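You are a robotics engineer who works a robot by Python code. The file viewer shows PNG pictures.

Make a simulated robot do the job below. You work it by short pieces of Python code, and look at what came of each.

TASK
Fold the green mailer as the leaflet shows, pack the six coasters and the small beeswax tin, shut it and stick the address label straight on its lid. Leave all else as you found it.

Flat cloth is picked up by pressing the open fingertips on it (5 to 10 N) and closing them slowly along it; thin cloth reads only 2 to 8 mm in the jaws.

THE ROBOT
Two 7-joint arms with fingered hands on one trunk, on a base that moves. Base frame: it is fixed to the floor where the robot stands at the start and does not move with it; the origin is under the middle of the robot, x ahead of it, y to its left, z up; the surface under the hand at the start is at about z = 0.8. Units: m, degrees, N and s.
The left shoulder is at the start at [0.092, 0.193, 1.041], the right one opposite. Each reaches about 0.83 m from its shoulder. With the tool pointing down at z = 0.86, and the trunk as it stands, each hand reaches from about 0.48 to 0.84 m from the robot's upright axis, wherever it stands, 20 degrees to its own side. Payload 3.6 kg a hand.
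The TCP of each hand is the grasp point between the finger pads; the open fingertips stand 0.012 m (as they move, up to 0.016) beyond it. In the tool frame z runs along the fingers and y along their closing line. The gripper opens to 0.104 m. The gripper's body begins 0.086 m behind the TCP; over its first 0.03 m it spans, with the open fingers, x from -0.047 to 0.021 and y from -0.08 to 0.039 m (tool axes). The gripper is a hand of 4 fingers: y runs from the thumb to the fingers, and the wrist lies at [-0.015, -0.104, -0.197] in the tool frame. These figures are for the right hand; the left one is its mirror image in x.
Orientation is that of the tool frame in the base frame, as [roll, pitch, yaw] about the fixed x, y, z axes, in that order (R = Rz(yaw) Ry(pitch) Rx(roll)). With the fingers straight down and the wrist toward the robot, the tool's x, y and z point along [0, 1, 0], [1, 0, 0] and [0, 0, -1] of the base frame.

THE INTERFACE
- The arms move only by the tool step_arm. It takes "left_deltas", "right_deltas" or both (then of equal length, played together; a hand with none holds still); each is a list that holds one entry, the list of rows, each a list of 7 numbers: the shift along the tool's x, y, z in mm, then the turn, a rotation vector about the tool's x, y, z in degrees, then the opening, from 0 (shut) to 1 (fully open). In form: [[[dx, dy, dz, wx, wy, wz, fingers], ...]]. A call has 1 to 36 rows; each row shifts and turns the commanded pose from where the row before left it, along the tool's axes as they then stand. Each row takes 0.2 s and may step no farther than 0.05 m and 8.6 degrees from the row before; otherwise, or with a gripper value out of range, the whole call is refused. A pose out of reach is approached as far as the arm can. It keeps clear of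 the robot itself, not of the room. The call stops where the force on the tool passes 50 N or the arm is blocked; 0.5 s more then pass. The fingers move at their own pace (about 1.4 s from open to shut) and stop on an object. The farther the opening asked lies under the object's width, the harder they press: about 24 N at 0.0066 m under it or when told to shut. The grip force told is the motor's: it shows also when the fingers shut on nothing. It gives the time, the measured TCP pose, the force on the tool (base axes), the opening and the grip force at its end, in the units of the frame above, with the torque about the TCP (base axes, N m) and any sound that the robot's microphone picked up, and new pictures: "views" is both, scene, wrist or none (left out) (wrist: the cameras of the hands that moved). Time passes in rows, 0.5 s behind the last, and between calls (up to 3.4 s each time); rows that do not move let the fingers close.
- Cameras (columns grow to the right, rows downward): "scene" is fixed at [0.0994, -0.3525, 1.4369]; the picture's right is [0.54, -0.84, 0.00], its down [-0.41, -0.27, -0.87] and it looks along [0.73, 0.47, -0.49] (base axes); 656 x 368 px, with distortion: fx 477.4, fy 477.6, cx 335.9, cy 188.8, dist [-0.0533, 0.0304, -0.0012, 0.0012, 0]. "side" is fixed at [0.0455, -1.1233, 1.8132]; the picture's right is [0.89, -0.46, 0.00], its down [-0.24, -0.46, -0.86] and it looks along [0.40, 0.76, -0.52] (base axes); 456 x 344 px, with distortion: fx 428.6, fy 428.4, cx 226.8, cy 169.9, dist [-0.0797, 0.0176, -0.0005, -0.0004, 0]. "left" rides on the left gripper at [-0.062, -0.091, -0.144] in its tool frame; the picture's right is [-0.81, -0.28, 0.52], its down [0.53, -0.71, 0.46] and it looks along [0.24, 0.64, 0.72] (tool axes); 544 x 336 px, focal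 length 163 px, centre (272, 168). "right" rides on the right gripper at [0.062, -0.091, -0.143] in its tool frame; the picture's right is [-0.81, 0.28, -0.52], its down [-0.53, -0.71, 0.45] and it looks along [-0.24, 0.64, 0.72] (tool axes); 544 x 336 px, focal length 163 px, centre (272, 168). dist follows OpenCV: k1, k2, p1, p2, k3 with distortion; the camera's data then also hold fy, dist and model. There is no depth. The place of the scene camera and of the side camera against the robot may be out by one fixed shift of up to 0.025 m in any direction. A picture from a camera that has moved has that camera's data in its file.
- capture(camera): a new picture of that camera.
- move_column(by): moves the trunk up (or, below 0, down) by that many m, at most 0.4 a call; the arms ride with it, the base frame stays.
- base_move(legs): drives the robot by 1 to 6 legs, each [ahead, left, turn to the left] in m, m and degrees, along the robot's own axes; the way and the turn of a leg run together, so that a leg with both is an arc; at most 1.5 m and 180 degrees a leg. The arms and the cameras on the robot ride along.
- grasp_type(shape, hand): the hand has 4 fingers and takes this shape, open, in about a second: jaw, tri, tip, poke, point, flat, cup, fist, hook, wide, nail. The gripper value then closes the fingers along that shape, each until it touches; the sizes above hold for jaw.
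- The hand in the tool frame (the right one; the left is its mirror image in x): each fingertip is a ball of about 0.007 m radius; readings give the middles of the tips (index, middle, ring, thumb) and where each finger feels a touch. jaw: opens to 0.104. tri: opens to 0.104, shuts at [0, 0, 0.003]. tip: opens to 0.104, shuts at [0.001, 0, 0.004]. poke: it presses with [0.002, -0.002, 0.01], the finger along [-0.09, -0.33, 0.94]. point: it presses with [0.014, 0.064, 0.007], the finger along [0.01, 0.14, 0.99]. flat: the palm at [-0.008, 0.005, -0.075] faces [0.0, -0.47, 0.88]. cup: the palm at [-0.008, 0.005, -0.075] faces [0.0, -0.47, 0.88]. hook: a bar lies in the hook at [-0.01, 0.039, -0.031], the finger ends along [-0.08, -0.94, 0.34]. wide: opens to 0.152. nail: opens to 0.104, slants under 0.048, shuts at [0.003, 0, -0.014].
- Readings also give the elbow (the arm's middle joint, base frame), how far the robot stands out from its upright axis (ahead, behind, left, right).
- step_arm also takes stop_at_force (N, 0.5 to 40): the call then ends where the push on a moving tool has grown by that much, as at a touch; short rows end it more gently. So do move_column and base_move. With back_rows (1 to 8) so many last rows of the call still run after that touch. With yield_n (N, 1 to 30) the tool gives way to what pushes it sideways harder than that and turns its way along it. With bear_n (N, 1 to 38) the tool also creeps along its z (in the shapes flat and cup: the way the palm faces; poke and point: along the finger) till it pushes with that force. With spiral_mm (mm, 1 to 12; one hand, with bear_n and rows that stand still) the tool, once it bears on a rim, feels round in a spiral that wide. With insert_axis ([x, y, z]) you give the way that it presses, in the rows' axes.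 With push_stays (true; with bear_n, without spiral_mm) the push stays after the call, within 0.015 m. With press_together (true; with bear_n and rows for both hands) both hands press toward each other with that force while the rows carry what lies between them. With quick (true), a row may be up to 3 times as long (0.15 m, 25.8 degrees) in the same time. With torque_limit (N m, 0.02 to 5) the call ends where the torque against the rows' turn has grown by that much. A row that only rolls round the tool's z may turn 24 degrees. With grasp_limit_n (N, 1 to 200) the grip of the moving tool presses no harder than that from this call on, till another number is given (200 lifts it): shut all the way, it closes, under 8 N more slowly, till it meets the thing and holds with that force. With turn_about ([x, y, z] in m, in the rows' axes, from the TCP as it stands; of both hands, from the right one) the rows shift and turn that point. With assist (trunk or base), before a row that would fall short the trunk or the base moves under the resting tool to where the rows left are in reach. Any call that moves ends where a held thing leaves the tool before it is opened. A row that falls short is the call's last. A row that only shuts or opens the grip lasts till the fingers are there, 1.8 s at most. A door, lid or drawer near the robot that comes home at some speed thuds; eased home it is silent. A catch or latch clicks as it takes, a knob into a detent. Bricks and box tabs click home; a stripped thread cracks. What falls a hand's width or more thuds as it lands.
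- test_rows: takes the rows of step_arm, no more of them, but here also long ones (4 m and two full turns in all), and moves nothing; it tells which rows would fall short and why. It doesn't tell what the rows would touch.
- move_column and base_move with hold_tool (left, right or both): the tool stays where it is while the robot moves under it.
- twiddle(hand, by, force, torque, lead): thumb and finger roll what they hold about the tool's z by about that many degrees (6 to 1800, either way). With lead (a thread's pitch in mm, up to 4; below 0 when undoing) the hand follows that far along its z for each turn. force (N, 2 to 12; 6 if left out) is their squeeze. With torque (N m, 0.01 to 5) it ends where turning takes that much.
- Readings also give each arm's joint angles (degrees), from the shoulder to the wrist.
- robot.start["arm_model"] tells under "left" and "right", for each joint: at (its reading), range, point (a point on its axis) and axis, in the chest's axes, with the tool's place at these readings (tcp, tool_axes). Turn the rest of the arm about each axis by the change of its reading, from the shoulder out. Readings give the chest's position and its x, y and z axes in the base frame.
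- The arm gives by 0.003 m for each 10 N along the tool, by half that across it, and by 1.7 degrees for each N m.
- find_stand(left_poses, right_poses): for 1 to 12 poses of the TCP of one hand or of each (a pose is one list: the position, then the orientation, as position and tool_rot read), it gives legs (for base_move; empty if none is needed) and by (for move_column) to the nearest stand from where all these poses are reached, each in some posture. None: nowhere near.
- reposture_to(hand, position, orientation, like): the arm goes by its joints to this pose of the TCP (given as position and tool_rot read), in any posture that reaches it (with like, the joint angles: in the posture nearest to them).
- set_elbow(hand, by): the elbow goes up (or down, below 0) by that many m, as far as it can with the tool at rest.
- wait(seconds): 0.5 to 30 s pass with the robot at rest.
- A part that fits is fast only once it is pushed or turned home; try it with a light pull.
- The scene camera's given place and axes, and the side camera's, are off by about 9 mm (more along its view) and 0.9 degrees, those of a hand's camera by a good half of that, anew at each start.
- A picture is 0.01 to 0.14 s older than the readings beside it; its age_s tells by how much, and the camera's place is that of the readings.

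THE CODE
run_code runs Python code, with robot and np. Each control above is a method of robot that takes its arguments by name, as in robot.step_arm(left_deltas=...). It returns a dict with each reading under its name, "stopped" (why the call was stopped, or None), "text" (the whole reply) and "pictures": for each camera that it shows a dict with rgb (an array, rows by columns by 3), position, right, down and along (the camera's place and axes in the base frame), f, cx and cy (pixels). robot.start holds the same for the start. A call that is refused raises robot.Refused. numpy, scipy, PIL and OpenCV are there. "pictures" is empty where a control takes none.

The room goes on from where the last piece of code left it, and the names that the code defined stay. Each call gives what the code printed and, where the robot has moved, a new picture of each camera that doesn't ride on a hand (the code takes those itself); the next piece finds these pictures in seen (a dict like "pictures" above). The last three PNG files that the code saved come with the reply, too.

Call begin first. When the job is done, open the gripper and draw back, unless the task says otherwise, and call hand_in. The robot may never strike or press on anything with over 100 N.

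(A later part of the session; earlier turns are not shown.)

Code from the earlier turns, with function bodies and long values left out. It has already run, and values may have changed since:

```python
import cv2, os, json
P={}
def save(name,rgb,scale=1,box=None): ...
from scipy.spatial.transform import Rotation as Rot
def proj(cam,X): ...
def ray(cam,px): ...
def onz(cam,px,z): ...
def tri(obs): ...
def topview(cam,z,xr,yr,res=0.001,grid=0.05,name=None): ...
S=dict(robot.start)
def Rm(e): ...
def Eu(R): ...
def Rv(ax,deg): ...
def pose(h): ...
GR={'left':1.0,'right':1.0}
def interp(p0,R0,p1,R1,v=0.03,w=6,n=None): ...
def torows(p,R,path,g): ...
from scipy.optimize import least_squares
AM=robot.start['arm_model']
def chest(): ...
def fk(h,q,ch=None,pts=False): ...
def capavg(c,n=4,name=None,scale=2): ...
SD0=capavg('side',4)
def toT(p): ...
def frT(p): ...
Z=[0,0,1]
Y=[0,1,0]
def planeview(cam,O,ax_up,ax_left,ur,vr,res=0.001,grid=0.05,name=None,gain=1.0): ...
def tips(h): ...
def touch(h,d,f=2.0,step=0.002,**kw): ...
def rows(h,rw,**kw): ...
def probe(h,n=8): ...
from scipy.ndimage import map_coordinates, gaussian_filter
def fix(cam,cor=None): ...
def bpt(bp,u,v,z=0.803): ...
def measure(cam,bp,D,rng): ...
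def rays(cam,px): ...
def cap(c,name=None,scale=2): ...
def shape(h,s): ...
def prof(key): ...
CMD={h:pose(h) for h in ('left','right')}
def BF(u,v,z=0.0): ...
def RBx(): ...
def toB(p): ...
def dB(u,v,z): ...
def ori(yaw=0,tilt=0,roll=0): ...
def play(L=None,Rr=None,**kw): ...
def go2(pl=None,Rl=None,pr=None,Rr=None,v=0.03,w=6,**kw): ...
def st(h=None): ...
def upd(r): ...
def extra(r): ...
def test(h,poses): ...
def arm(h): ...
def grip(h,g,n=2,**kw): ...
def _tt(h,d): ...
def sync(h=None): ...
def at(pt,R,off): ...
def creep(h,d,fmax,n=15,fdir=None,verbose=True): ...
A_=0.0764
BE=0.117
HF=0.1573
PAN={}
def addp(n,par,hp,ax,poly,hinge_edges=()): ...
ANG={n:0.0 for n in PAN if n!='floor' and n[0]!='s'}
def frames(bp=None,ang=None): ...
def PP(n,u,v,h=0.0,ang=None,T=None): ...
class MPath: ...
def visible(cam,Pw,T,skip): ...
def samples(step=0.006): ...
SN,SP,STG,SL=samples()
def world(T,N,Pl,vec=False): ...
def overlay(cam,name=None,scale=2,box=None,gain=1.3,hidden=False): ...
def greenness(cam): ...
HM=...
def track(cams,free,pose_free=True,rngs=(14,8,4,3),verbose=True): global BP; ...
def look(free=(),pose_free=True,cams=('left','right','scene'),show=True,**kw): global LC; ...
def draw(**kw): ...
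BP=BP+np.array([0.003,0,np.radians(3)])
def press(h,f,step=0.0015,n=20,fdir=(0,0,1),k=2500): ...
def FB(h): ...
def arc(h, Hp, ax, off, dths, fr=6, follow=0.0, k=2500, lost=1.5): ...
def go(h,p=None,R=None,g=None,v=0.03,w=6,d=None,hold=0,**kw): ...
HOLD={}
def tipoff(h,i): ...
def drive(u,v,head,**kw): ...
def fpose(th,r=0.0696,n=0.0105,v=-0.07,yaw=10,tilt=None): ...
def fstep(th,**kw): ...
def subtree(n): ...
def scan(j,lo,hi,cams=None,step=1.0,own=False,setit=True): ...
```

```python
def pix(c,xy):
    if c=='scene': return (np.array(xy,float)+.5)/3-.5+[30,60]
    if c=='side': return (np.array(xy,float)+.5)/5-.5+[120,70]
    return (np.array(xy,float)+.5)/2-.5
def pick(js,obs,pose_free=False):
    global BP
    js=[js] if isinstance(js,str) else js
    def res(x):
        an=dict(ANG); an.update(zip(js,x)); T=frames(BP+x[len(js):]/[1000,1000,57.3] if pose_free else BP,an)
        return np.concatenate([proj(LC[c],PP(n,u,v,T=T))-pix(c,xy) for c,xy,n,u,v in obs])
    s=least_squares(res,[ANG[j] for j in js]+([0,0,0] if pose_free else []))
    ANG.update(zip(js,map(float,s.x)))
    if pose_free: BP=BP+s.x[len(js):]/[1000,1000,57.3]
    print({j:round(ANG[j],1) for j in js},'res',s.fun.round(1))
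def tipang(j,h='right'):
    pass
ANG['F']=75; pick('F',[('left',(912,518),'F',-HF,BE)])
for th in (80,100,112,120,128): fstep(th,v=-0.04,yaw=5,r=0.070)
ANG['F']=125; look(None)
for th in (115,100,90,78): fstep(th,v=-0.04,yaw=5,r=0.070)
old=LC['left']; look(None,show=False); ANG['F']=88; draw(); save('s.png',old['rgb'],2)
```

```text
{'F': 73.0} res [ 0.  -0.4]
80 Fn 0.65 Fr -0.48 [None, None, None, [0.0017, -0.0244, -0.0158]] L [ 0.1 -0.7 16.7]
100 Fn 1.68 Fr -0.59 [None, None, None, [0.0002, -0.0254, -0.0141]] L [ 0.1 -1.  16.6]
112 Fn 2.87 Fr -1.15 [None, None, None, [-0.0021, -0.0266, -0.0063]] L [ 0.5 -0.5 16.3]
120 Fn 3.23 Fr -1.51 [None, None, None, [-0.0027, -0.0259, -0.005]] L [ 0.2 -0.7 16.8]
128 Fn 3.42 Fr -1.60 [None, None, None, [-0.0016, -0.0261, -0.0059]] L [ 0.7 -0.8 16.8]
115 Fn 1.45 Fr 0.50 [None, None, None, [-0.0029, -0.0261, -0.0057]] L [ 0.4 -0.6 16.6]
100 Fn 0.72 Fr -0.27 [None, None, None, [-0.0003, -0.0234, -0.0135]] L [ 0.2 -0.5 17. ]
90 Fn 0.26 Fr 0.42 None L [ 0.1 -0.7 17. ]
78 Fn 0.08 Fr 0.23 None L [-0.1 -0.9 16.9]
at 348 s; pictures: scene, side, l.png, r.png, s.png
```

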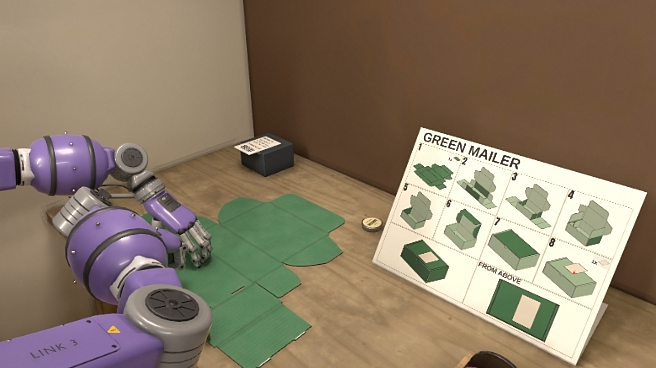

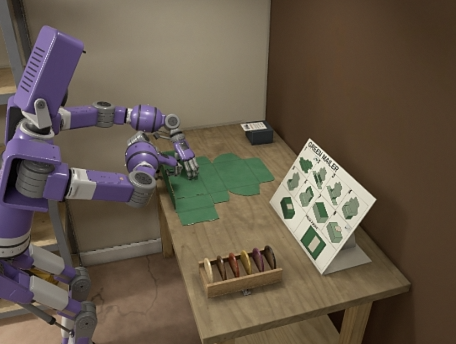

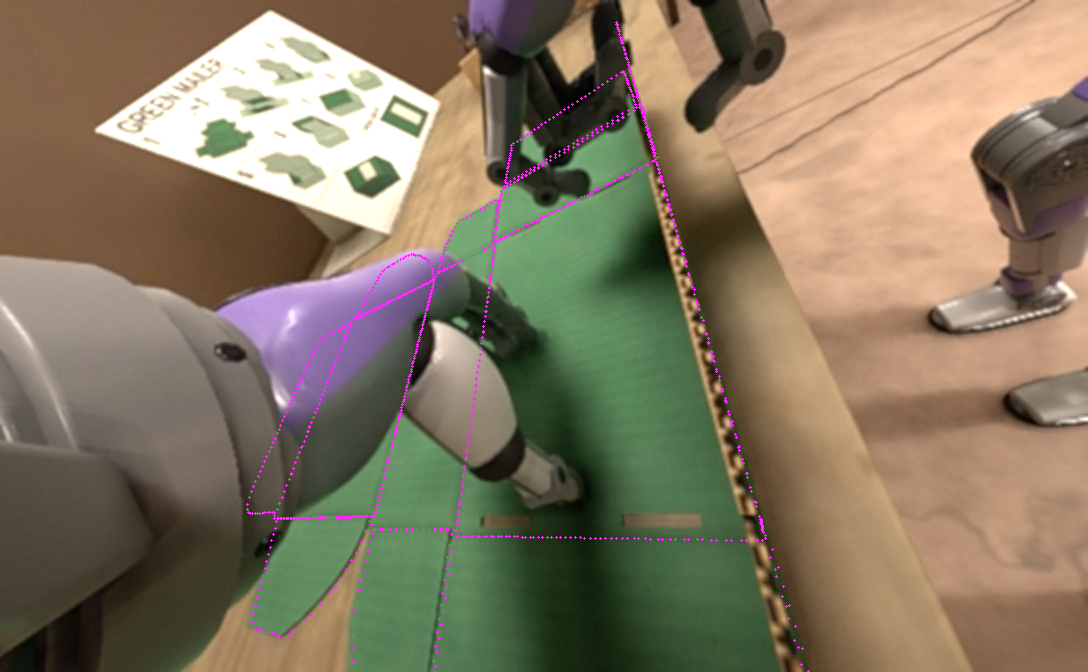

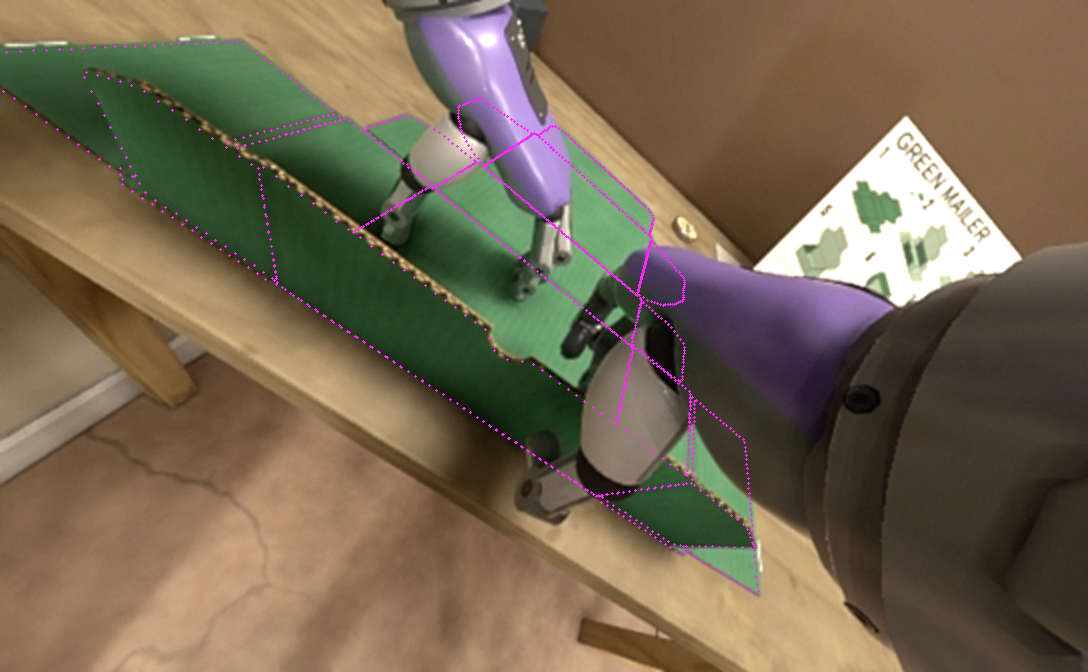

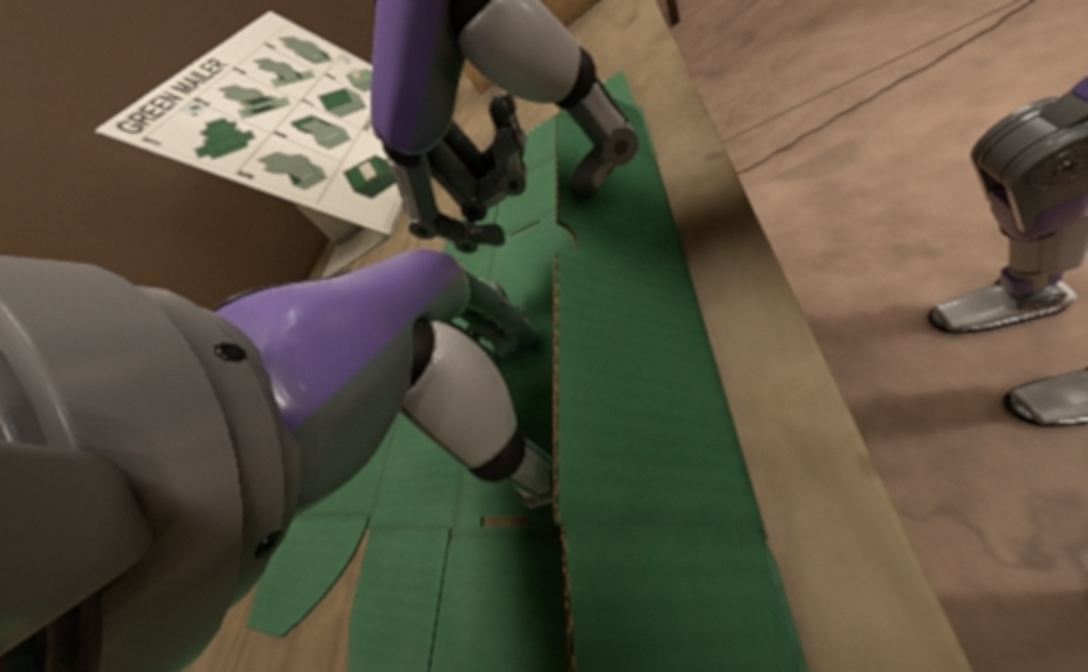

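```python
pick('F',[('left',(748,516),'F',-HF,BE)])
go('right',d=dB(0,0,0.06),v=0.015)
def seg(a,b,r0,r1=None,tag=''):
    a=np.asarray(a,float); b=np.asarray(b,float); r1=r0 if r1 is None else r1
    n=max(1,int(np.linalg.norm(b-a)/(0.6*min(r0,r1))))
    return [(*(a+(b-a)*i/n),r0+(r1-r0)*i/n,tag) for i in range(n+1)]
def chain(pts,r,tag): 
    o=[]
    for i in range(len(pts)-1): o+=seg(pts[i],pts[i+1],r,tag=tag)
    return o+[(*pts[-1],0.007,tag+'_tip')]
def lerp(g,tab):
    ks=sorted(tab); A=np.array([tab[k] for k in ks],float)
    return np.array([np.interp(g,ks,A[:,i]) for i in range(A.shape[1])])
def handmodel(sh,g=1.0):
    o=[]
    for x in (-0.033,-0.012,0.007): o+=seg((x,0.027,-0.081),(x*0.8-0.003,-0.058,-0.122),0.012,0.018,'palm')
    o+=seg((-0.015,-0.062,-0.14),(-0.015,-0.085,-0.171),0.03,tag='flange')+[(-0.015,-0.104,-0.197,0.052,'wrist')]
    o+=seg((0.0,-0.07,-0.15),(0.062,-0.097,-0.152),0.008,tag='cam')+[(0.064,-0.097,-0.151,0.02,'cam')]
    M={'i':(0.008,0.033,-0.074),'m':(-0.011,0.033,-0.074),'r':(-0.029,0.028,-0.074)}
    def thumb(mcp,ip,tip,cmc=(0.002,-0.028,-0.088)): return seg(cmc,mcp,0.016,0.012,'thenar')+chain([mcp,ip,tip],0.0085,'thumb')
    def curled(k,x): return chain([M[k],(x,0.030,-0.031),(x,0.002,-0.031),(x,-0.006,-0.052)],0.008,'curl')
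    if sh in('jaw','tip','tri','wide'):
        w=lerp(g,{0:(0.007,0.033,0.015,-0.025,-0.009),0.3:(0.0227,0.042,0.034,-0.038,-0.032),0.6:(0.0385,0.050,0.046,-0.043,-0.044),1:(0.059,0.056,0.062,-0.043,-0.054)})
        for k,x,z,t in (('i',0.006,0.003,'index'),('m',-0.011,0.004,'middle'),('r',-0.028,0.0,'ring')):
            o+=curled(k,x) if (sh=='tip' and k!='i') or (sh=='tri' and k=='r') else chain([M[k],(x,w[1],-0.032),(x,w[2],z-0.012),(x,w[0],z)],0.008,t)
        o+=thumb((0,w[3],-0.048),(0,w[4],-0.013),(0,-w[0],0.002))
    elif sh=='nail':
        w=lerp(g,{0:(0.005,-0.0145,0.043,-0.033,0.022,-0.016,-0.040,-0.027,-0.017),0.25:(0.02,-0.014,0.055,-0.037,0.039,-0.019,-0.046,-0.042,-0.016),0.45:(0.0305,-0.014,0.06,-0.042,0.046,-0.022,-0.046,-0.052,-0.018),0.6:(0.038,-0.004,0.058,-0.04,0.05,-0.014,-0.046,-0.052,-0.019),1:(0.057,0.002,0.049,-0.03,0.054,-0.008,-0.044,-0.055,-0.014)})
        o+=chain([M['i'],(0.003,w[2],w[3]),(0.002,w[4],w[5]),(0.001,w[0],w[1])],0.0075,'index')+curled('m',-0.01)+curled('r',-0.026)
        o+=thumb((0,w[6],-0.051),(0,w[7],w[8]),(0,-w[0],w[1]))
    elif sh=='poke':
        o+=chain([M['i'],(0.005,0.018,-0.033),(0.003,0.008,-0.008),(0.002,0.0005,0.003)],0.0075,'index')+curled('m',-0.01)+curled('r',-0.026)
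        o+=thumb((0.006,-0.042,-0.05),(0.007,-0.018,-0.023),(0.007,-0.003,-0.041))
    elif sh=='point':
        o+=chain([M['i'],(0.011,0.055,-0.036),(0.014,0.062,-0.012),(0.0145,0.064,0)],0.0075,'index')+curled('m',-0.01)+curled('r',-0.026)
        o+=thumb((0.012,-0.02,-0.046),(0.016,0.008,-0.022),(0.018,0.031,-0.027))
    elif sh=='flat':
        o+=chain([M['i'],(0.0117,0.096,-0.024)],0.0075,'index')+chain([M['m'],(-0.011,0.106,-0.0195)],0.0075,'middle')+chain([M['r'],(-0.032,0.0965,-0.024)],0.0075,'ring')
        o+=thumb((0.03,0.005,-0.075),(0.038,0.038,-0.056),(0.041,0.057,-0.047),(0.015,-0.035,-0.098))
    return np.array([k[:4] for k in o],float),np.array([k[4] for k in o])
def handw(h,p,R,sh=None,g=None):
    A,t=handmodel(sh or S[h+'_shape'],GR[h] if g is None else g); P_=A[:,:3]*([1,1,1] if h=='right' else [-1,1,1])
    return P_@R.T+p,A[:,3],t
def pdist(Pw,n,T):
    R,t=T[n]; q=(Pw-t)@R; poly=PAN[n]['poly'][:,:2]; a=poly; b=np.roll(poly,-1,0)
    d=q[:,None,:2]-a; e=b-a; s=np.clip((d*e).sum(-1)/(e*e).sum(-1),0,1); dd=np.linalg.norm(d-s[...,None]*e,axis=-1).min(1)
    dd[MPath(poly).contains_points(q[:,:2])]=0
    return np.hypot(dd,np.maximum(abs(q[:,2])-0.0015,0))
def clear(h,p,R,sh=None,g=None,ang=None,other=None,lim=0.006,pr=True):
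    Pw,r,t=handw(h,p,R,sh,g); an=dict(ANG); an.update(ang or {}); T=frames(None,an); out={}
    ds={n:pdist(Pw,n,T)-r for n in PAN}
    ds['table']=np.where(toT(Pw)[:,0]>0.40,Pw[:,2]-0.8-r,1)
    if other is not None:
        Q,r2,_=other; ds['other']=(np.linalg.norm(Pw[:,None]-Q,axis=-1)-r2).min(1)-r-0.01
    for n,d in ds.items():
        for tg in set(t[d<lim]): out[(tg,n)]=round(float(d[t==tg].min())*1000)
    s=' '.join('%s/%s:%d'%(k[0],k[1],v) for k,v in sorted(out.items(),key=lambda x:x[1]))
    if pr: print('   ',s)
    return s
def drawhand(cam,im,h,scale=2,off=(0,0)):
    Pw,r,t=handw(h,*pose(h)); z=(Pw-cam['position'])@cam['along']; uv=proj(cam,Pw)
    for q,rr,zz in zip(uv,r,z):
        if zz>0.03 and abs(q).max()<2000: cv2.circle(im,(int((q[0]-off[0])*scale),int((q[1]-off[1])*scale)),int(rr/zz*cam['f']*scale),(0,255,255),1)
    return im
look(None,show=False)
im=overlay(LC['scene'],None,3,(30,60,400,368),1.0); drawhand(LC['scene'],im,'left',3,(30,60)); save('s.png',im)
im=overlay(LC['right']); drawhand(LC['right'],im,'left'); save('r.png',im)
```

```text
{'F': 89.4} res [0. 1.]
at 349 s; pictures: scene, side, s.png, r.png
```

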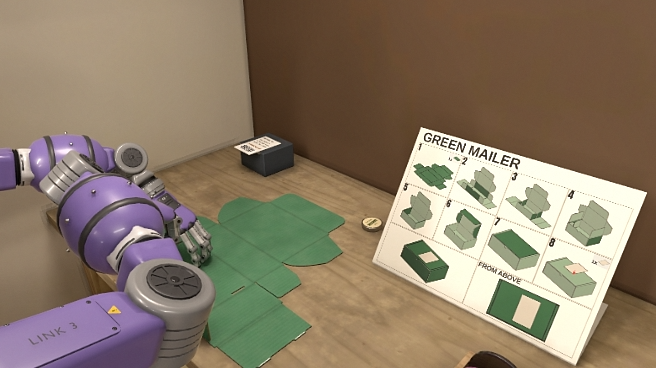

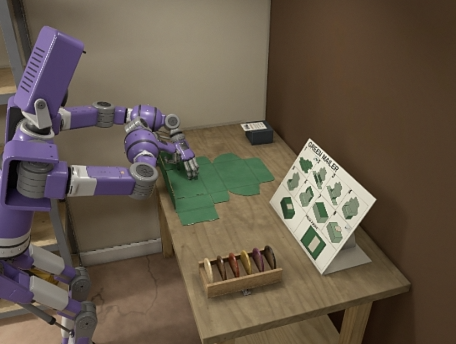

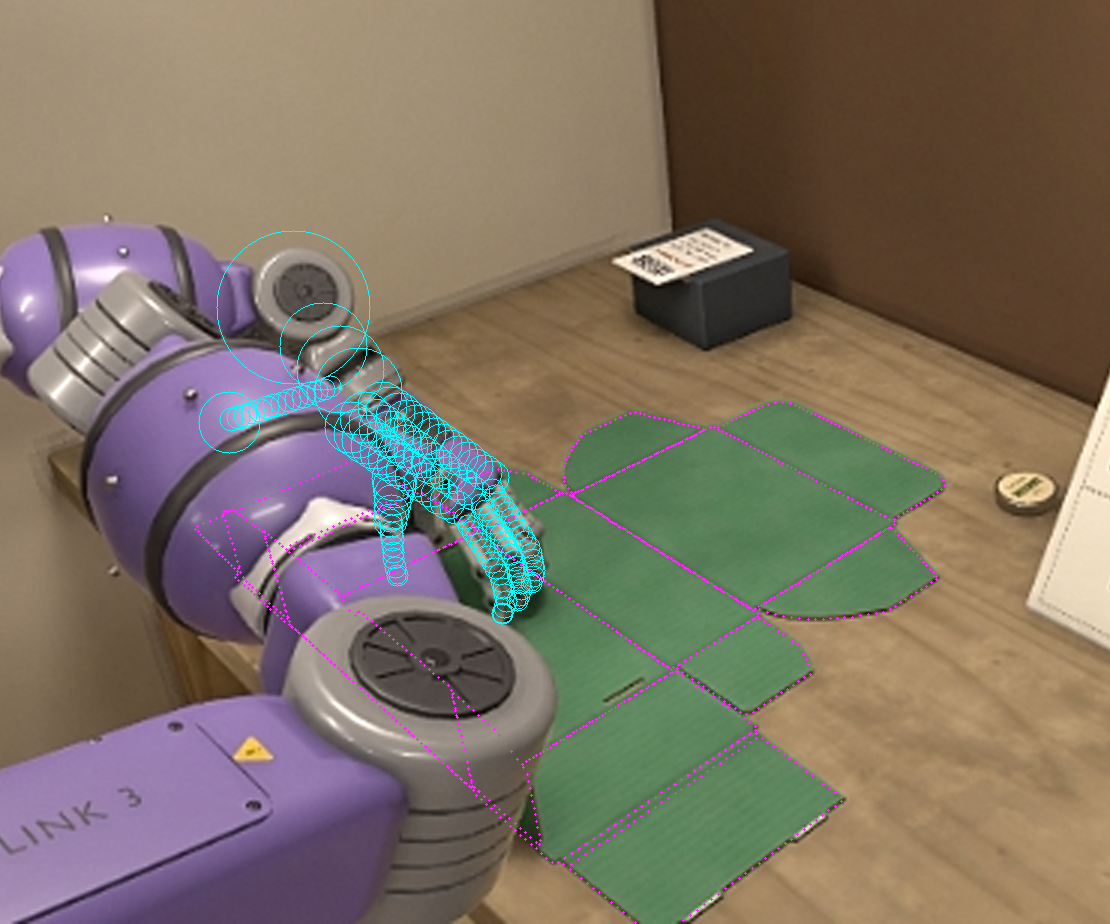

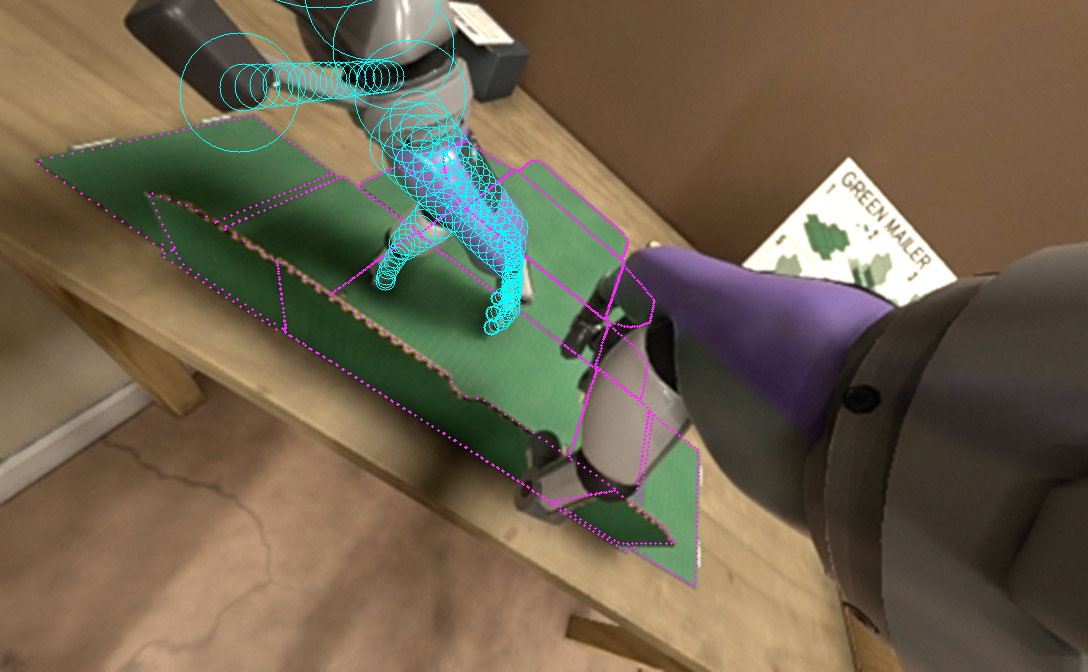

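```python
_hm=handmodel
def handmodel(sh,g=1.0):
    A,t=_hm(sh,g); A=np.vstack([A,[[0.074,-0.102,-0.153,0.028]]]); t=np.append(t,'cam')
    if sh=='jaw':
        m=(t=='middle'); A[m,1]+=0.008*np.exp(-((A[m,2]+0.035)/0.025)**2)
    return A,t
def chest_at(u,v,head,col=None):
    # col: chest height
    z=S['chest position'][2] if col is None else col
    x=np.interp(z,[0.8,1.052,1.163,1.32],[0.10,0.076,0.0556,0.02]); pit=np.interp(z,[0.8,1.052,1.163,1.32],[50,35.8,29.3,20])
    Rz=Rv(Z,head); return frT([u,v,0])+Rz@[x,0,z],Rz@Rv(Y,pit)
def ik(h,p,R,ch=None,q0=None):
    ch=ch or chest(); rg=np.array(AM[h]['range']); q0=np.array(S[h+'_joint angles'] if q0 is None else q0,float)
    lo=rg[:,0]+3; hi=rg[:,1]-3; lo[3]=15
    def res(q):
        pp,RR=fk(h,q,ch); return np.concatenate([(pp-p)*1000,np.degrees(Rot.from_matrix(RR.T@R).as_rotvec())*2,(q[:3]-[105,45,-85])*0.01])
    s=least_squares(res,np.clip(q0,lo+.1,hi-.1),bounds=(lo,hi),max_nfev=40)
    return s.x,np.linalg.norm(s.fun[:6]),fk(h,s.x,ch,True)[2]
def reach(h,poses,ch=None):
    q=None
    for p,R in poses:
        q,e,o=ik(h,p,R,ch,q); print('   ',h[0],q.round(0),'err %.1f'%e,'elbT',toT(o[3]).round(2),'wrT',toT(o[5]).round(2))
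MT={'right':np.array([-0.011,0.106,-0.0195]),'left':np.array([0.011,0.106,-0.0195])}
IT={'right':np.array([0.0117,0.096,-0.024]),'left':np.array([-0.0117,0.096,-0.024])}
def kpose(th,L=0.148,v=-0.150,n=0.0085,yaw=75,tilt=3,roll=0):
    t=np.radians(th); R=ori(yaw,tilt)@Rv([0,0.88,0.47],roll)
    return at(BF(A_+L*np.cos(t)+n*np.sin(t),v,0.0015+L*np.sin(t)-n*np.cos(t)),R,IT['right']),R
RLh=ori(-80,0); PLh=at(BF(-0.012,0.055,0.008),RLh,MT['left']); OL=handw('left',PLh,RLh,'flat')
for th in (9,15,30,50,70,90,110,125):
    print(th); clear('right',*kpose(th),'flat',ang={'K':th},other=OL); clear('left',PLh,RLh,'flat',ang={'K':th})
Rp=ori(0,0,-30); Pp=BF(-A_,0.04,0.058)
for stand in ((0.06,0.2,0),(0.10,0.2,0),(0.08,0.17,8)):
    print(stand); ch=chest_at(*stand)
    reach('right',[kpose(t) for t in (9,50,90,125)],ch); reach('left',[(Pp,Rp),(Pp+[0,0,0.06],Rp),(PLh,RLh)],ch)
```

```text
9
    middle/dr:-8 ring/dr:-8 index/dr:-8 index_tip/dr:0 middle/table:5 middle_tip/table:5
    thenar/eFl:-6 thumb/F:-5 thumb/eFl:-5 thumb_tip/F:-3 middle/floor:-2 middle_tip/floor:-2 middle/table:1 middle_tip/table:1 ring/floor:2 index/floor:2 ring_tip/floor:3 index_tip/floor:3 ring/table:5 index/table:5 ring_tip/table:6 index_tip/table:6
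15
    middle/dr:-8 index/dr:-8 ring/dr:-4 index_tip/dr:0
    thenar/eFl:-6 thumb/F:-5 thumb/eFl:-5 thumb_tip/F:-3 middle/floor:-2 middle_tip/floor:-2 middle/table:1 middle_tip/table:1 ring/floor:2 index/floor:2 ring_tip/floor:3 index_tip/floor:3 ring/table:5 index/table:5 ring_tip/table:6 index_tip/table:6
30
    middle/dr:-8 index/dr:-8 index_tip/dr:0 ring/dr:3
    thenar/eFl:-6 thumb/F:-5 thumb/eFl:-5 thumb_tip/F:-3 middle/floor:-2 middle_tip/floor:-2 middle/table:1 middle_tip/table:1 ring/floor:2 index/floor:2 ring_tip/floor:3 index_tip/floor:3 ring/table:5 index/table:5 ring_tip/table:6 index_tip/table:6
50
    index/dr:-8 middle/dr:-2 index_tip/dr:0
    thenar/eFl:-6 thumb/F:-5 thumb/eFl:-5 thumb_tip/F:-3 middle/floor:-2 middle_tip/floor:-2 middle/table:1 middle_tip/table:1 ring/floor:2 index/floor:2 ring_tip/floor:3 index_tip/floor:3 ring/table:5 index/table:5 ring_tip/table:6 index_tip/table:6
70
    index/dr:-8 index_tip/dr:0 middle/dr:6
    thenar/eFl:-6 thumb/F:-5 thumb/eFl:-5 thumb_tip/F:-3 middle/floor:-2 middle_tip/floor:-2 middle/table:1 middle_tip/table:1 ring/floor:2 index/floor:2 ring_tip/floor:3 index_tip/floor:3 ring/table:5 index/table:5 ring_tip/table:6 index_tip/table:6
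90
    index/dr:-7 index_tip/dr:0
    thenar/eFl:-6 thumb/F:-5 thumb/eFl:-5 thumb_tip/F:-3 middle/floor:-2 middle_tip/floor:-2 middle/table:1 middle_tip/table:1 ring/floor:2 index/floor:2 ring_tip/floor:3 index_tip/floor:3 ring/table:5 index/table:5 ring_tip/table:6 index_tip/table:6
110
    index_tip/dr:0 index/dr:0
    thenar/eFl:-6 thumb/F:-5 thumb/eFl:-5 thumb_tip/F:-3 middle/floor:-2 middle_tip/floor:-2 middle/table:1 middle_tip/table:1 ring/floor:2 index/floor:2 ring_tip/floor:3 index_tip/floor:3 ring/table:5 index/table:5 ring_tip/table:6 index_tip/table:6
125
    index_tip/dr:0 index/dr:0 thumb/dr:1 thumb_tip/dr:3
    thenar/eFl:-6 thumb/F:-5 thumb/eFl:-5 thumb_tip/F:-3 middle/floor:-2 middle_tip/floor:-2 middle/table:1 middle_tip/table:1 ring/floor:2 index/floor:2 ring_tip/floor:3 index_tip/floor:3 ring/table:5 index/table:5 ring_tip/table:6 index_tip/table:6
(0.06, 0.2, 0)
    r [100.  22. -82.  35. 118. -55. -69.] err 0.0 elbT [ 0.46 -0.02  1.06] wrT [0.73 0.06 0.98]
    r [107.  39. -84.  71. 108. -53. -44.] err 0.0 elbT [ 0.45 -0.1   1.1 ] wrT [0.68 0.06 1.07]
    r [108.  52. -82. 101.  97. -52. -22.] err 0.0 elbT [ 0.41 -0.17  1.12] wrT [0.59 0.06 1.11]
    r [104.  61. -85. 122.  83. -47.  -6.] err 0.0 elbT [ 0.38 -0.2   1.11] wrT [0.5  0.06 1.09]
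    l [ 96.  81. -93. 125.  64. -25.  54.] err 0.0 elbT [0.11 0.71 1.12] wrT [0.35 0.57 1.02]
    l [102.  85. -88. 130.  75. -34.  49.] err 0.0 elbT [0.1  0.72 1.14] wrT [0.35 0.57 1.08]
    l [ 98.  62. -90.  78. 124. -63. -89.] err 0.0 elbT [0.21 0.69 1.09] wrT [0.48 0.68 0.99]
(0.1, 0.2, 0)
    r [ 93.  33. -75.  59. 103. -52. -54.] err 0.0 elbT [ 0.48 -0.07  1.04] wrT [0.73 0.06 0.98]
    r [104.  45. -81.  84. 101. -52. -35.] err 0.0 elbT [ 0.47 -0.13  1.09] wrT [0.68 0.06 1.07]
    r [107.  57. -83. 111.  92. -51. -14.] err 0.0 elbT [ 0.44 -0.18  1.12] wrT [0.59 0.06 1.11]
    r [103.  63. -86. 130.  77. -47.   2.] err 0.0 elbT [ 0.41 -0.21  1.11] wrT [0.5  0.06 1.09]
    l [ 95.  88. -95. 132.  59. -23.  56.] err 0.0 elbT [0.12 0.71 1.13] wrT [0.35 0.57 1.02]
    l [101.  92. -89. 137.  73. -32.  50.] err 0.0 elbT [0.1  0.71 1.15] wrT [0.35 0.57 1.08]
    l [ 97.  69. -91.  87. 123. -60. -88.] err 0.0 elbT [0.22 0.7  1.1 ] wrT [0.48 0.68 0.99]
(0.08, 0.17, 8)
    r [ 91.  39. -72.  60. 103. -50. -52.] err 0.0 elbT [ 0.49 -0.08  1.04] wrT [0.73 0.06 0.98]
    r [104.  52. -81.  85. 101. -50. -33.] err 0.0 elbT [ 0.48 -0.14  1.1 ] wrT [0.68 0.06 1.07]
    r [107.  63. -83. 112.  91. -49. -11.] err 0.0 elbT [ 0.45 -0.19  1.12] wrT [0.59 0.06 1.11]
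    r [103.  69. -86. 131.  74. -46.   7.] err 0.0 elbT [ 0.42 -0.22  1.12] wrT [0.5  0.06 1.09]
    l [ 97.  75. -92. 121.  77. -27.  38.] err 0.0 elbT [0.1  0.69 1.11] wrT [0.35 0.57 1.02]
    l [103.  78. -87. 125.  84. -35.  38.] err 0.0 elbT [0.08 0.69 1.13] wrT [0.35 0.57 1.08]
    l [ 99.  53. -89.  70. 123. -69. -93.] err 0.0 elbT [0.21 0.66 1.08] wrT [0.48 0.68 0.99]
at 349 s; pictures: none, as the robot has not moved
```

```python
def mincl(h,p,R,sh,g,ang=None,skip=(),T=None):
    Pw,r,t=handw(h,p,R,sh,g); an=dict(ANG); an.update(ang or {}); T=T or frames(None,an)
    return min((pdist(Pw,n,T)-r).min() for n in PAN if n not in skip)
FLAT=('floor','ol','sl','il','or','sr','ir')
def holdpose(u,v,yaw,lean,h='left'):
    # lean: about the closing line, top of the hand toward the camera side
    R=ori(yaw)@Rv(Y,lean if h=='left' else -lean); return BF(u,v,0.0135),R
out=[]
an=dict(ANG); an.update(K=127,lid=6,dr=12); T=frames(None,an)
for u in (-0.045,-0.035,-0.025,-0.015):
  for v in (0.05,0.065):
    for yaw in (-60,-75,-90):
      for lean in (-20,-10,0,10,20):
        p,R=holdpose(u,v,yaw,lean); out.append((round(mincl('left',p,R,'jaw',0.7,skip=FLAT,T=T)*1000),u,v,yaw,lean))
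out.sort(reverse=True); print(out[:10])
print(toB(at(BF(0,0,0),holdpose(0,0,-90,10)[1],[0,0,0.1])))
```

```text
[(-8, -0.035, 0.065, -75, 20), (-11, -0.025, 0.065, -60, -20), (-11, -0.025, 0.05, -60, -20), (-11, -0.045, 0.065, -90, 20), (-12, -0.045, 0.065, -60, 20), (-12, -0.045, 0.065, -60, 10), (-13, -0.015, 0.065, -90, -20), (-13, -0.015, 0.05, -90, -20), (-13, -0.045, 0.05, -90, 20), (-14, -0.015, 0.065, -60, -10)]
[-0.0174  0.      0.0985]
at 349 s; pictures: none, as the robot has not moved
```

```python
go('left',d=[0,0,0.01],v=0.004); go('left',d=[0,0,0.12],v=0.02)
go2(BF(-0.12,0.13,0.17),ori(-20,0,-10),BF(-0.05,-0.30,0.16),ori(50,0))
shape('right','flat')
drive(0.085,0.2,0); arm('left'); arm('right')
look([],show=False)
Rp=ori(0,0,-30); Pp=BF(-A_,0.04,0.060)
clear('left',Pp,Rp,'jaw',0.4)
print(test('left',[(Pp+[0,0,0.07],Rp),(Pp,Rp),(Pp+[0,0,0.1],ori(0,-12,-30))]))
go('left',Pp+[0,0,0.07],Rp,g=0.4); arm('left')
p,R=kpose(0,v=-0.215,n=0); p[2]+=0.05
print(test('right',[(p,R)])); go('right',p,R,g=1.0); arm('right'); st()
look([])
```

```text
STOPPED: stopped in row 9 (left hand): the arm was blocked (upper arm on something outside); the commanded pose is now the measured one
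  extra: {'the left upper arm leant on something, up to 13 N': '', 'stops so far': 1}
  extra: {'the left upper arm leant on something, up to 5 N': '', 'stops so far': 1}
  extra: {'the left upper arm leant on something, up to 5 N': '', 'stops so far': 1}
robot T [0.0854 0.1993] 0.1
  left q [120.0, 80.4, -91.5, 109.4, 97.3, -51.9, 4.3] elbowT [0.146 0.712 1.164]
  right q [96.7, 52.7, -62.7, 110.3, 74.9, -66.6, 8.9] elbowT [ 0.424 -0.173  1.095]
BP [0.5942 0.322 ] yaw -9.54 sd [0.1 0.3 0. ] {} n [317, 278, 214] med 0.41
    
every row is in reach
  extra: {'stops so far': 1}
  left q [109.7, 88.4, -95.8, 133.7, 74.7, -33.2, 50.0] elbowT [0.1   0.711 1.156]
every row is in reach
  extra: {'stops so far': 1}
  right q [89.9, 34.4, -58.4, 53.2, 97.4, -64.4, -61.7] elbowT [ 0.456 -0.089  1.042]
  L B [-0.0758  0.0391  0.1314] err mm [ 0.6 -0.9  1.4] deg 0.2 F_B [ 0.3 -0.9  0.2] w 0.0411 gf 0.0 touch None
  R B [ 0.2108 -0.3085  0.0216] err mm [-0.4  0.9 -0.9] deg 0.3 F_B [-0.5  0.5 -1.1] w 0.0 gf 0.0 touch None
BP [0.5929 0.3228] yaw -9.53 sd [0.2 0.4 0.1] {} n [258, 169, 242] med 0.31
at 362 s; pictures: scene, side, l.png, r.png, s.png
```

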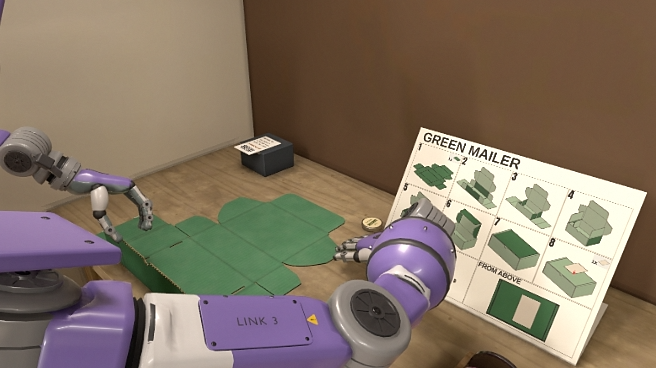

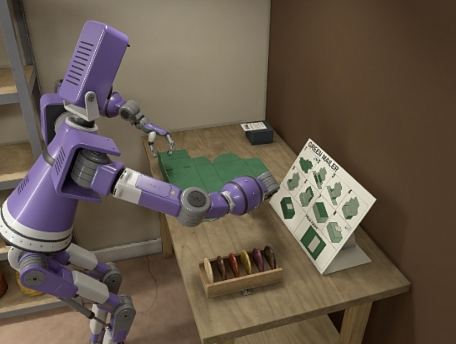

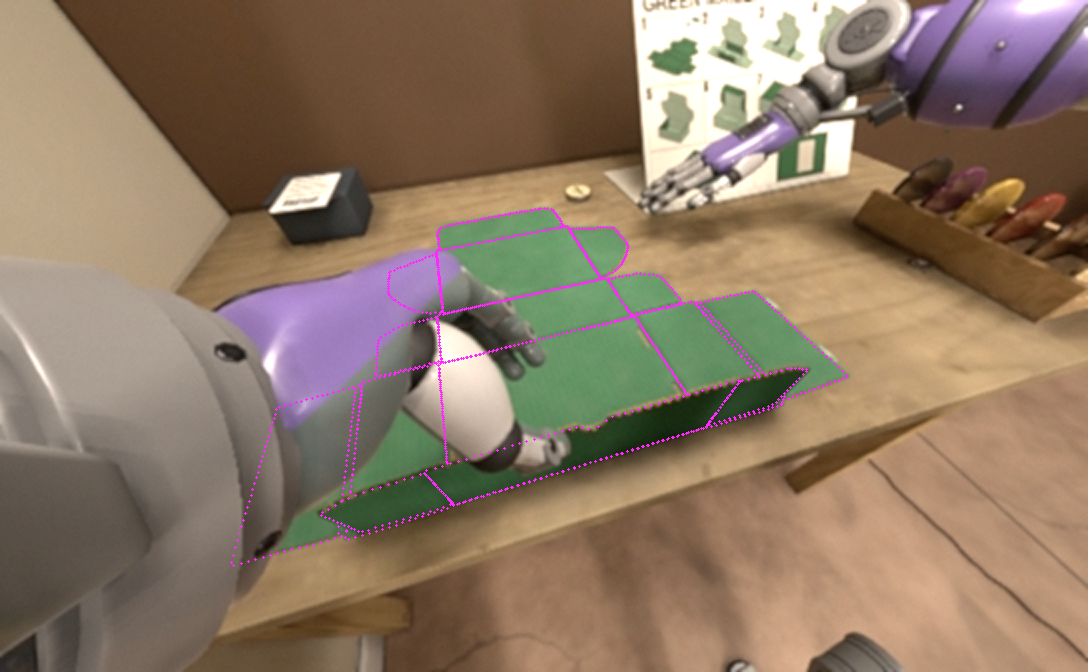

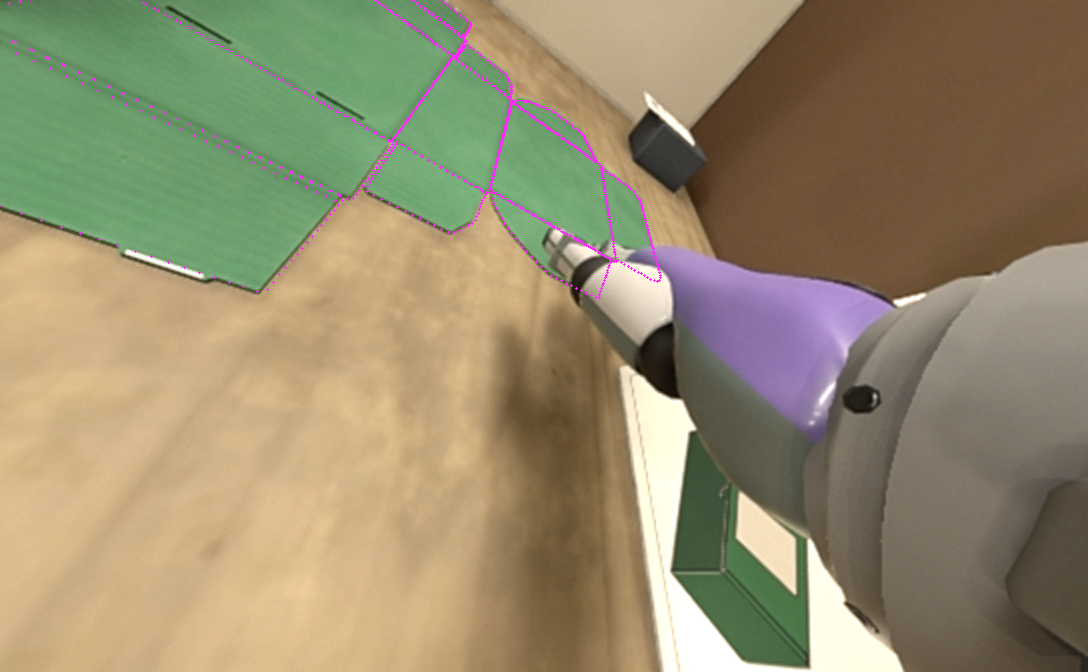

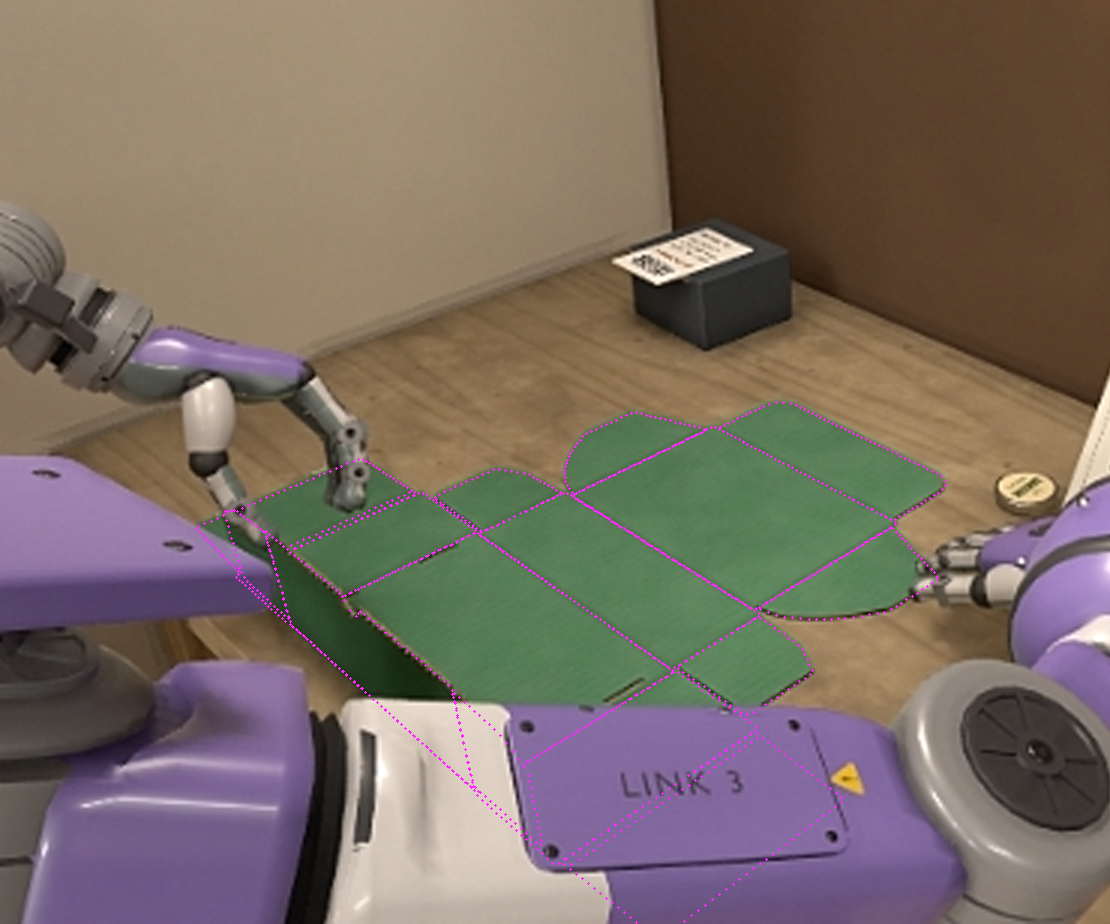

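```python
sd=capavg('side',3)
A=np.asarray(SD0['rgb'])[:, :130]; Bm=np.asarray(sd['rgb'])[:, :130]; C=np.asarray(P['side']['rgb'])[:, :130]
save('a.png',np.hstack([C,A,Bm]),3)
class Halt(Exception): pass
def extra(r):
    known=set(robot.start.keys())
    e={k:v for k,v in r.items() if k not in known and 'joints allow' not in k and not k.startswith('stopped') and 'mean force' not in k and not k.endswith('_touch') and k!='stops so far'}
    if r.get('stopped'): print('  STOPPED:',r['stopped'][:140])
    if e: print('  extra:',e)
_play=play
def guard(h,path):
    p0=CMD[h][0]
    if max(np.linalg.norm(q[0]-p0) for q in path)<0.02 and np.degrees(Rot.from_matrix(CMD[h][1].T@path[-1][1]).magnitude())<6: return
    q=None
    for k in sorted({len(path)//2,len(path)-1}):
        q,e,o=ik(h,path[k][0],path[k][1],None,q); el=toT(o[3]); wr=toT(o[5])
        if h=='left' and ((el[0]<0.085 and el[1]>0.52) or el[1]>0.83 or wr[1]>0.83): raise Halt('left arm near shelf or wall: elbow %s wrist %s'%(el,wr))
        if min(el[2],wr[2])<0.88 and max(el[0],wr[0])>0.35: raise Halt('arm near table %s %s'%(el,wr))
def play(L=None,Rr=None,**kw):
    if L is not None: guard('left',L)
    if Rr is not None: guard('right',Rr)
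    r=_play(L,Rr,**kw); s=r['stopped'] or ''
    if ('blocked' in s or 'leant' in r['text'] or 'fell short' in r['text'] or ('force' in s and 'as was asked' not in s)): raise Halt(s or r['text'][-300:])
    return r
upd(robot.wait(seconds=0.5)); print([k for k in S if 'lean' in k]); 
for k in list(S):
    if 'lean' in k: del S[k]
arm('left')
```

```text
['the left upper arm leant on something, up to 13 N', 'the left upper arm leant on something, up to 5 N']
  left q [109.7, 88.3, -95.8, 133.6, 75.0, -33.3, 49.7] elbowT [0.1   0.711 1.156]
at 362 s; pictures: scene, side, a.png
```

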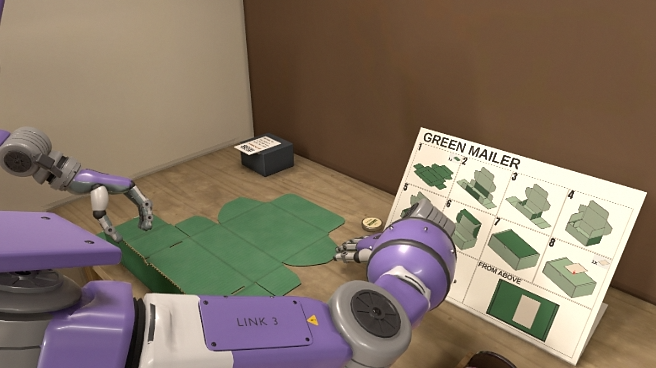

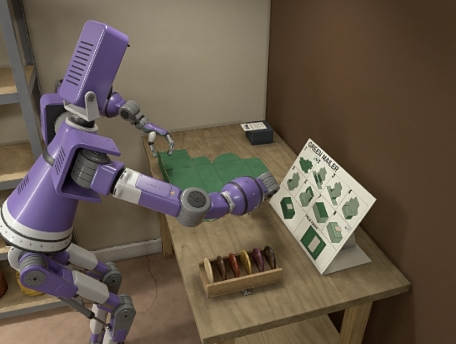

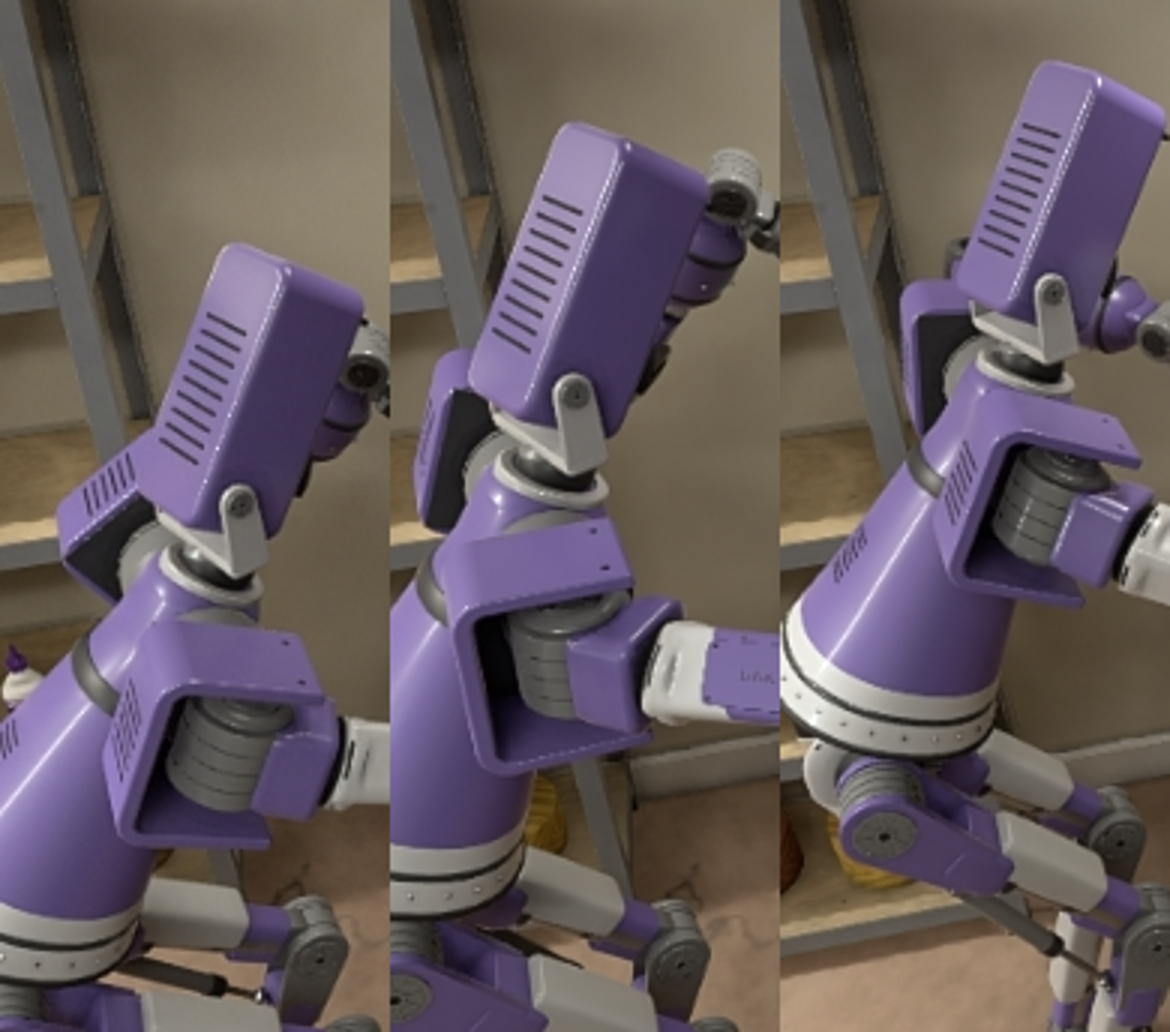

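```python
Pp=BF(-A_,0.04,0.060); Rp=ori(0,0,-30)
go('left',Pp,Rp,v=0.012,hold=1); st('left')
grip('left',0.0,3,grasp_limit_n=15); st('left'); print(S['left_fingertips'])
HOLD['left']=True
piv=BF(0.36,0,0)
def lifted(a):
    Q=Rv(dB(0,1,0),a); return piv+Q@(Pp-piv),Q@Rp
r=play(L=[lifted(a) for a in np.linspace(0.5,4,8)]+[lifted(4)]*3); st('left')
r=play(L=[lifted(a) for a in np.linspace(5,13,9)]+[lifted(13)]*3); st('left'); arm('left')
look(None,show=False); save('l.png',LC['left']['rgb'],2); save('r.png',LC['right']['rgb'],2)
```

```text
L B [-0.0768  0.0392  0.0596] err mm [-0.4 -0.8 -0.4] deg 0.2 F_B [-0.6  0.1  0.2] w 0.0411 gf 0.1 touch None
  L B [-0.077   0.0394  0.0598] err mm [-0.6 -0.6 -0.2] deg 0.2 F_B [-0.2 -0.2  0.1] w 0.0 gf 15.1 touch [[-0.0067, -0.0006, 0.0034], [0.0113, -0.0009, 0.003], [0.0283, -0.0005, 0.0008], [-0.0009, -0.004, 0.0028]]
[[-0.0063, 0.0033, 0.0037], [0.0106, 0.0043, 0.0023], [0.0272, 0.0038, 0.0], [0.0003, -0.0091, 0.0025]]
  L B [-0.0714  0.0397  0.0909] err mm [-0.3 -0.3  0.6] deg 0.4 F_B [-0.  -0.2 -0.7] w 0.0 gf 15.2 touch [[-0.008, -0.0011, 0.0042], [0.0114, -0.001, 0.0023], [0.0277, -0.0011, -0.0001], [-0.0008, -0.0042, 0.0038]]
  L B [-0.052   0.0385  0.1589] err mm [-0.2 -1.5  2.3] deg 0.1 F_B [-0.3 -0.1 -0.7] w 0.0 gf 15.0 touch [[-0.008, -0.0013, 0.0038], [0.0095, -0.0028, 0.0025], [0.0281, -0.0026, -0.0008], [-0.001, -0.004, 0.0029]]
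  left q [114.9, 78.3, -90.6, 123.0, 92.9, -51.3, 46.2] elbowT [0.157 0.71  1.159]
at 371 s; pictures: scene, side, l.png, r.png
```

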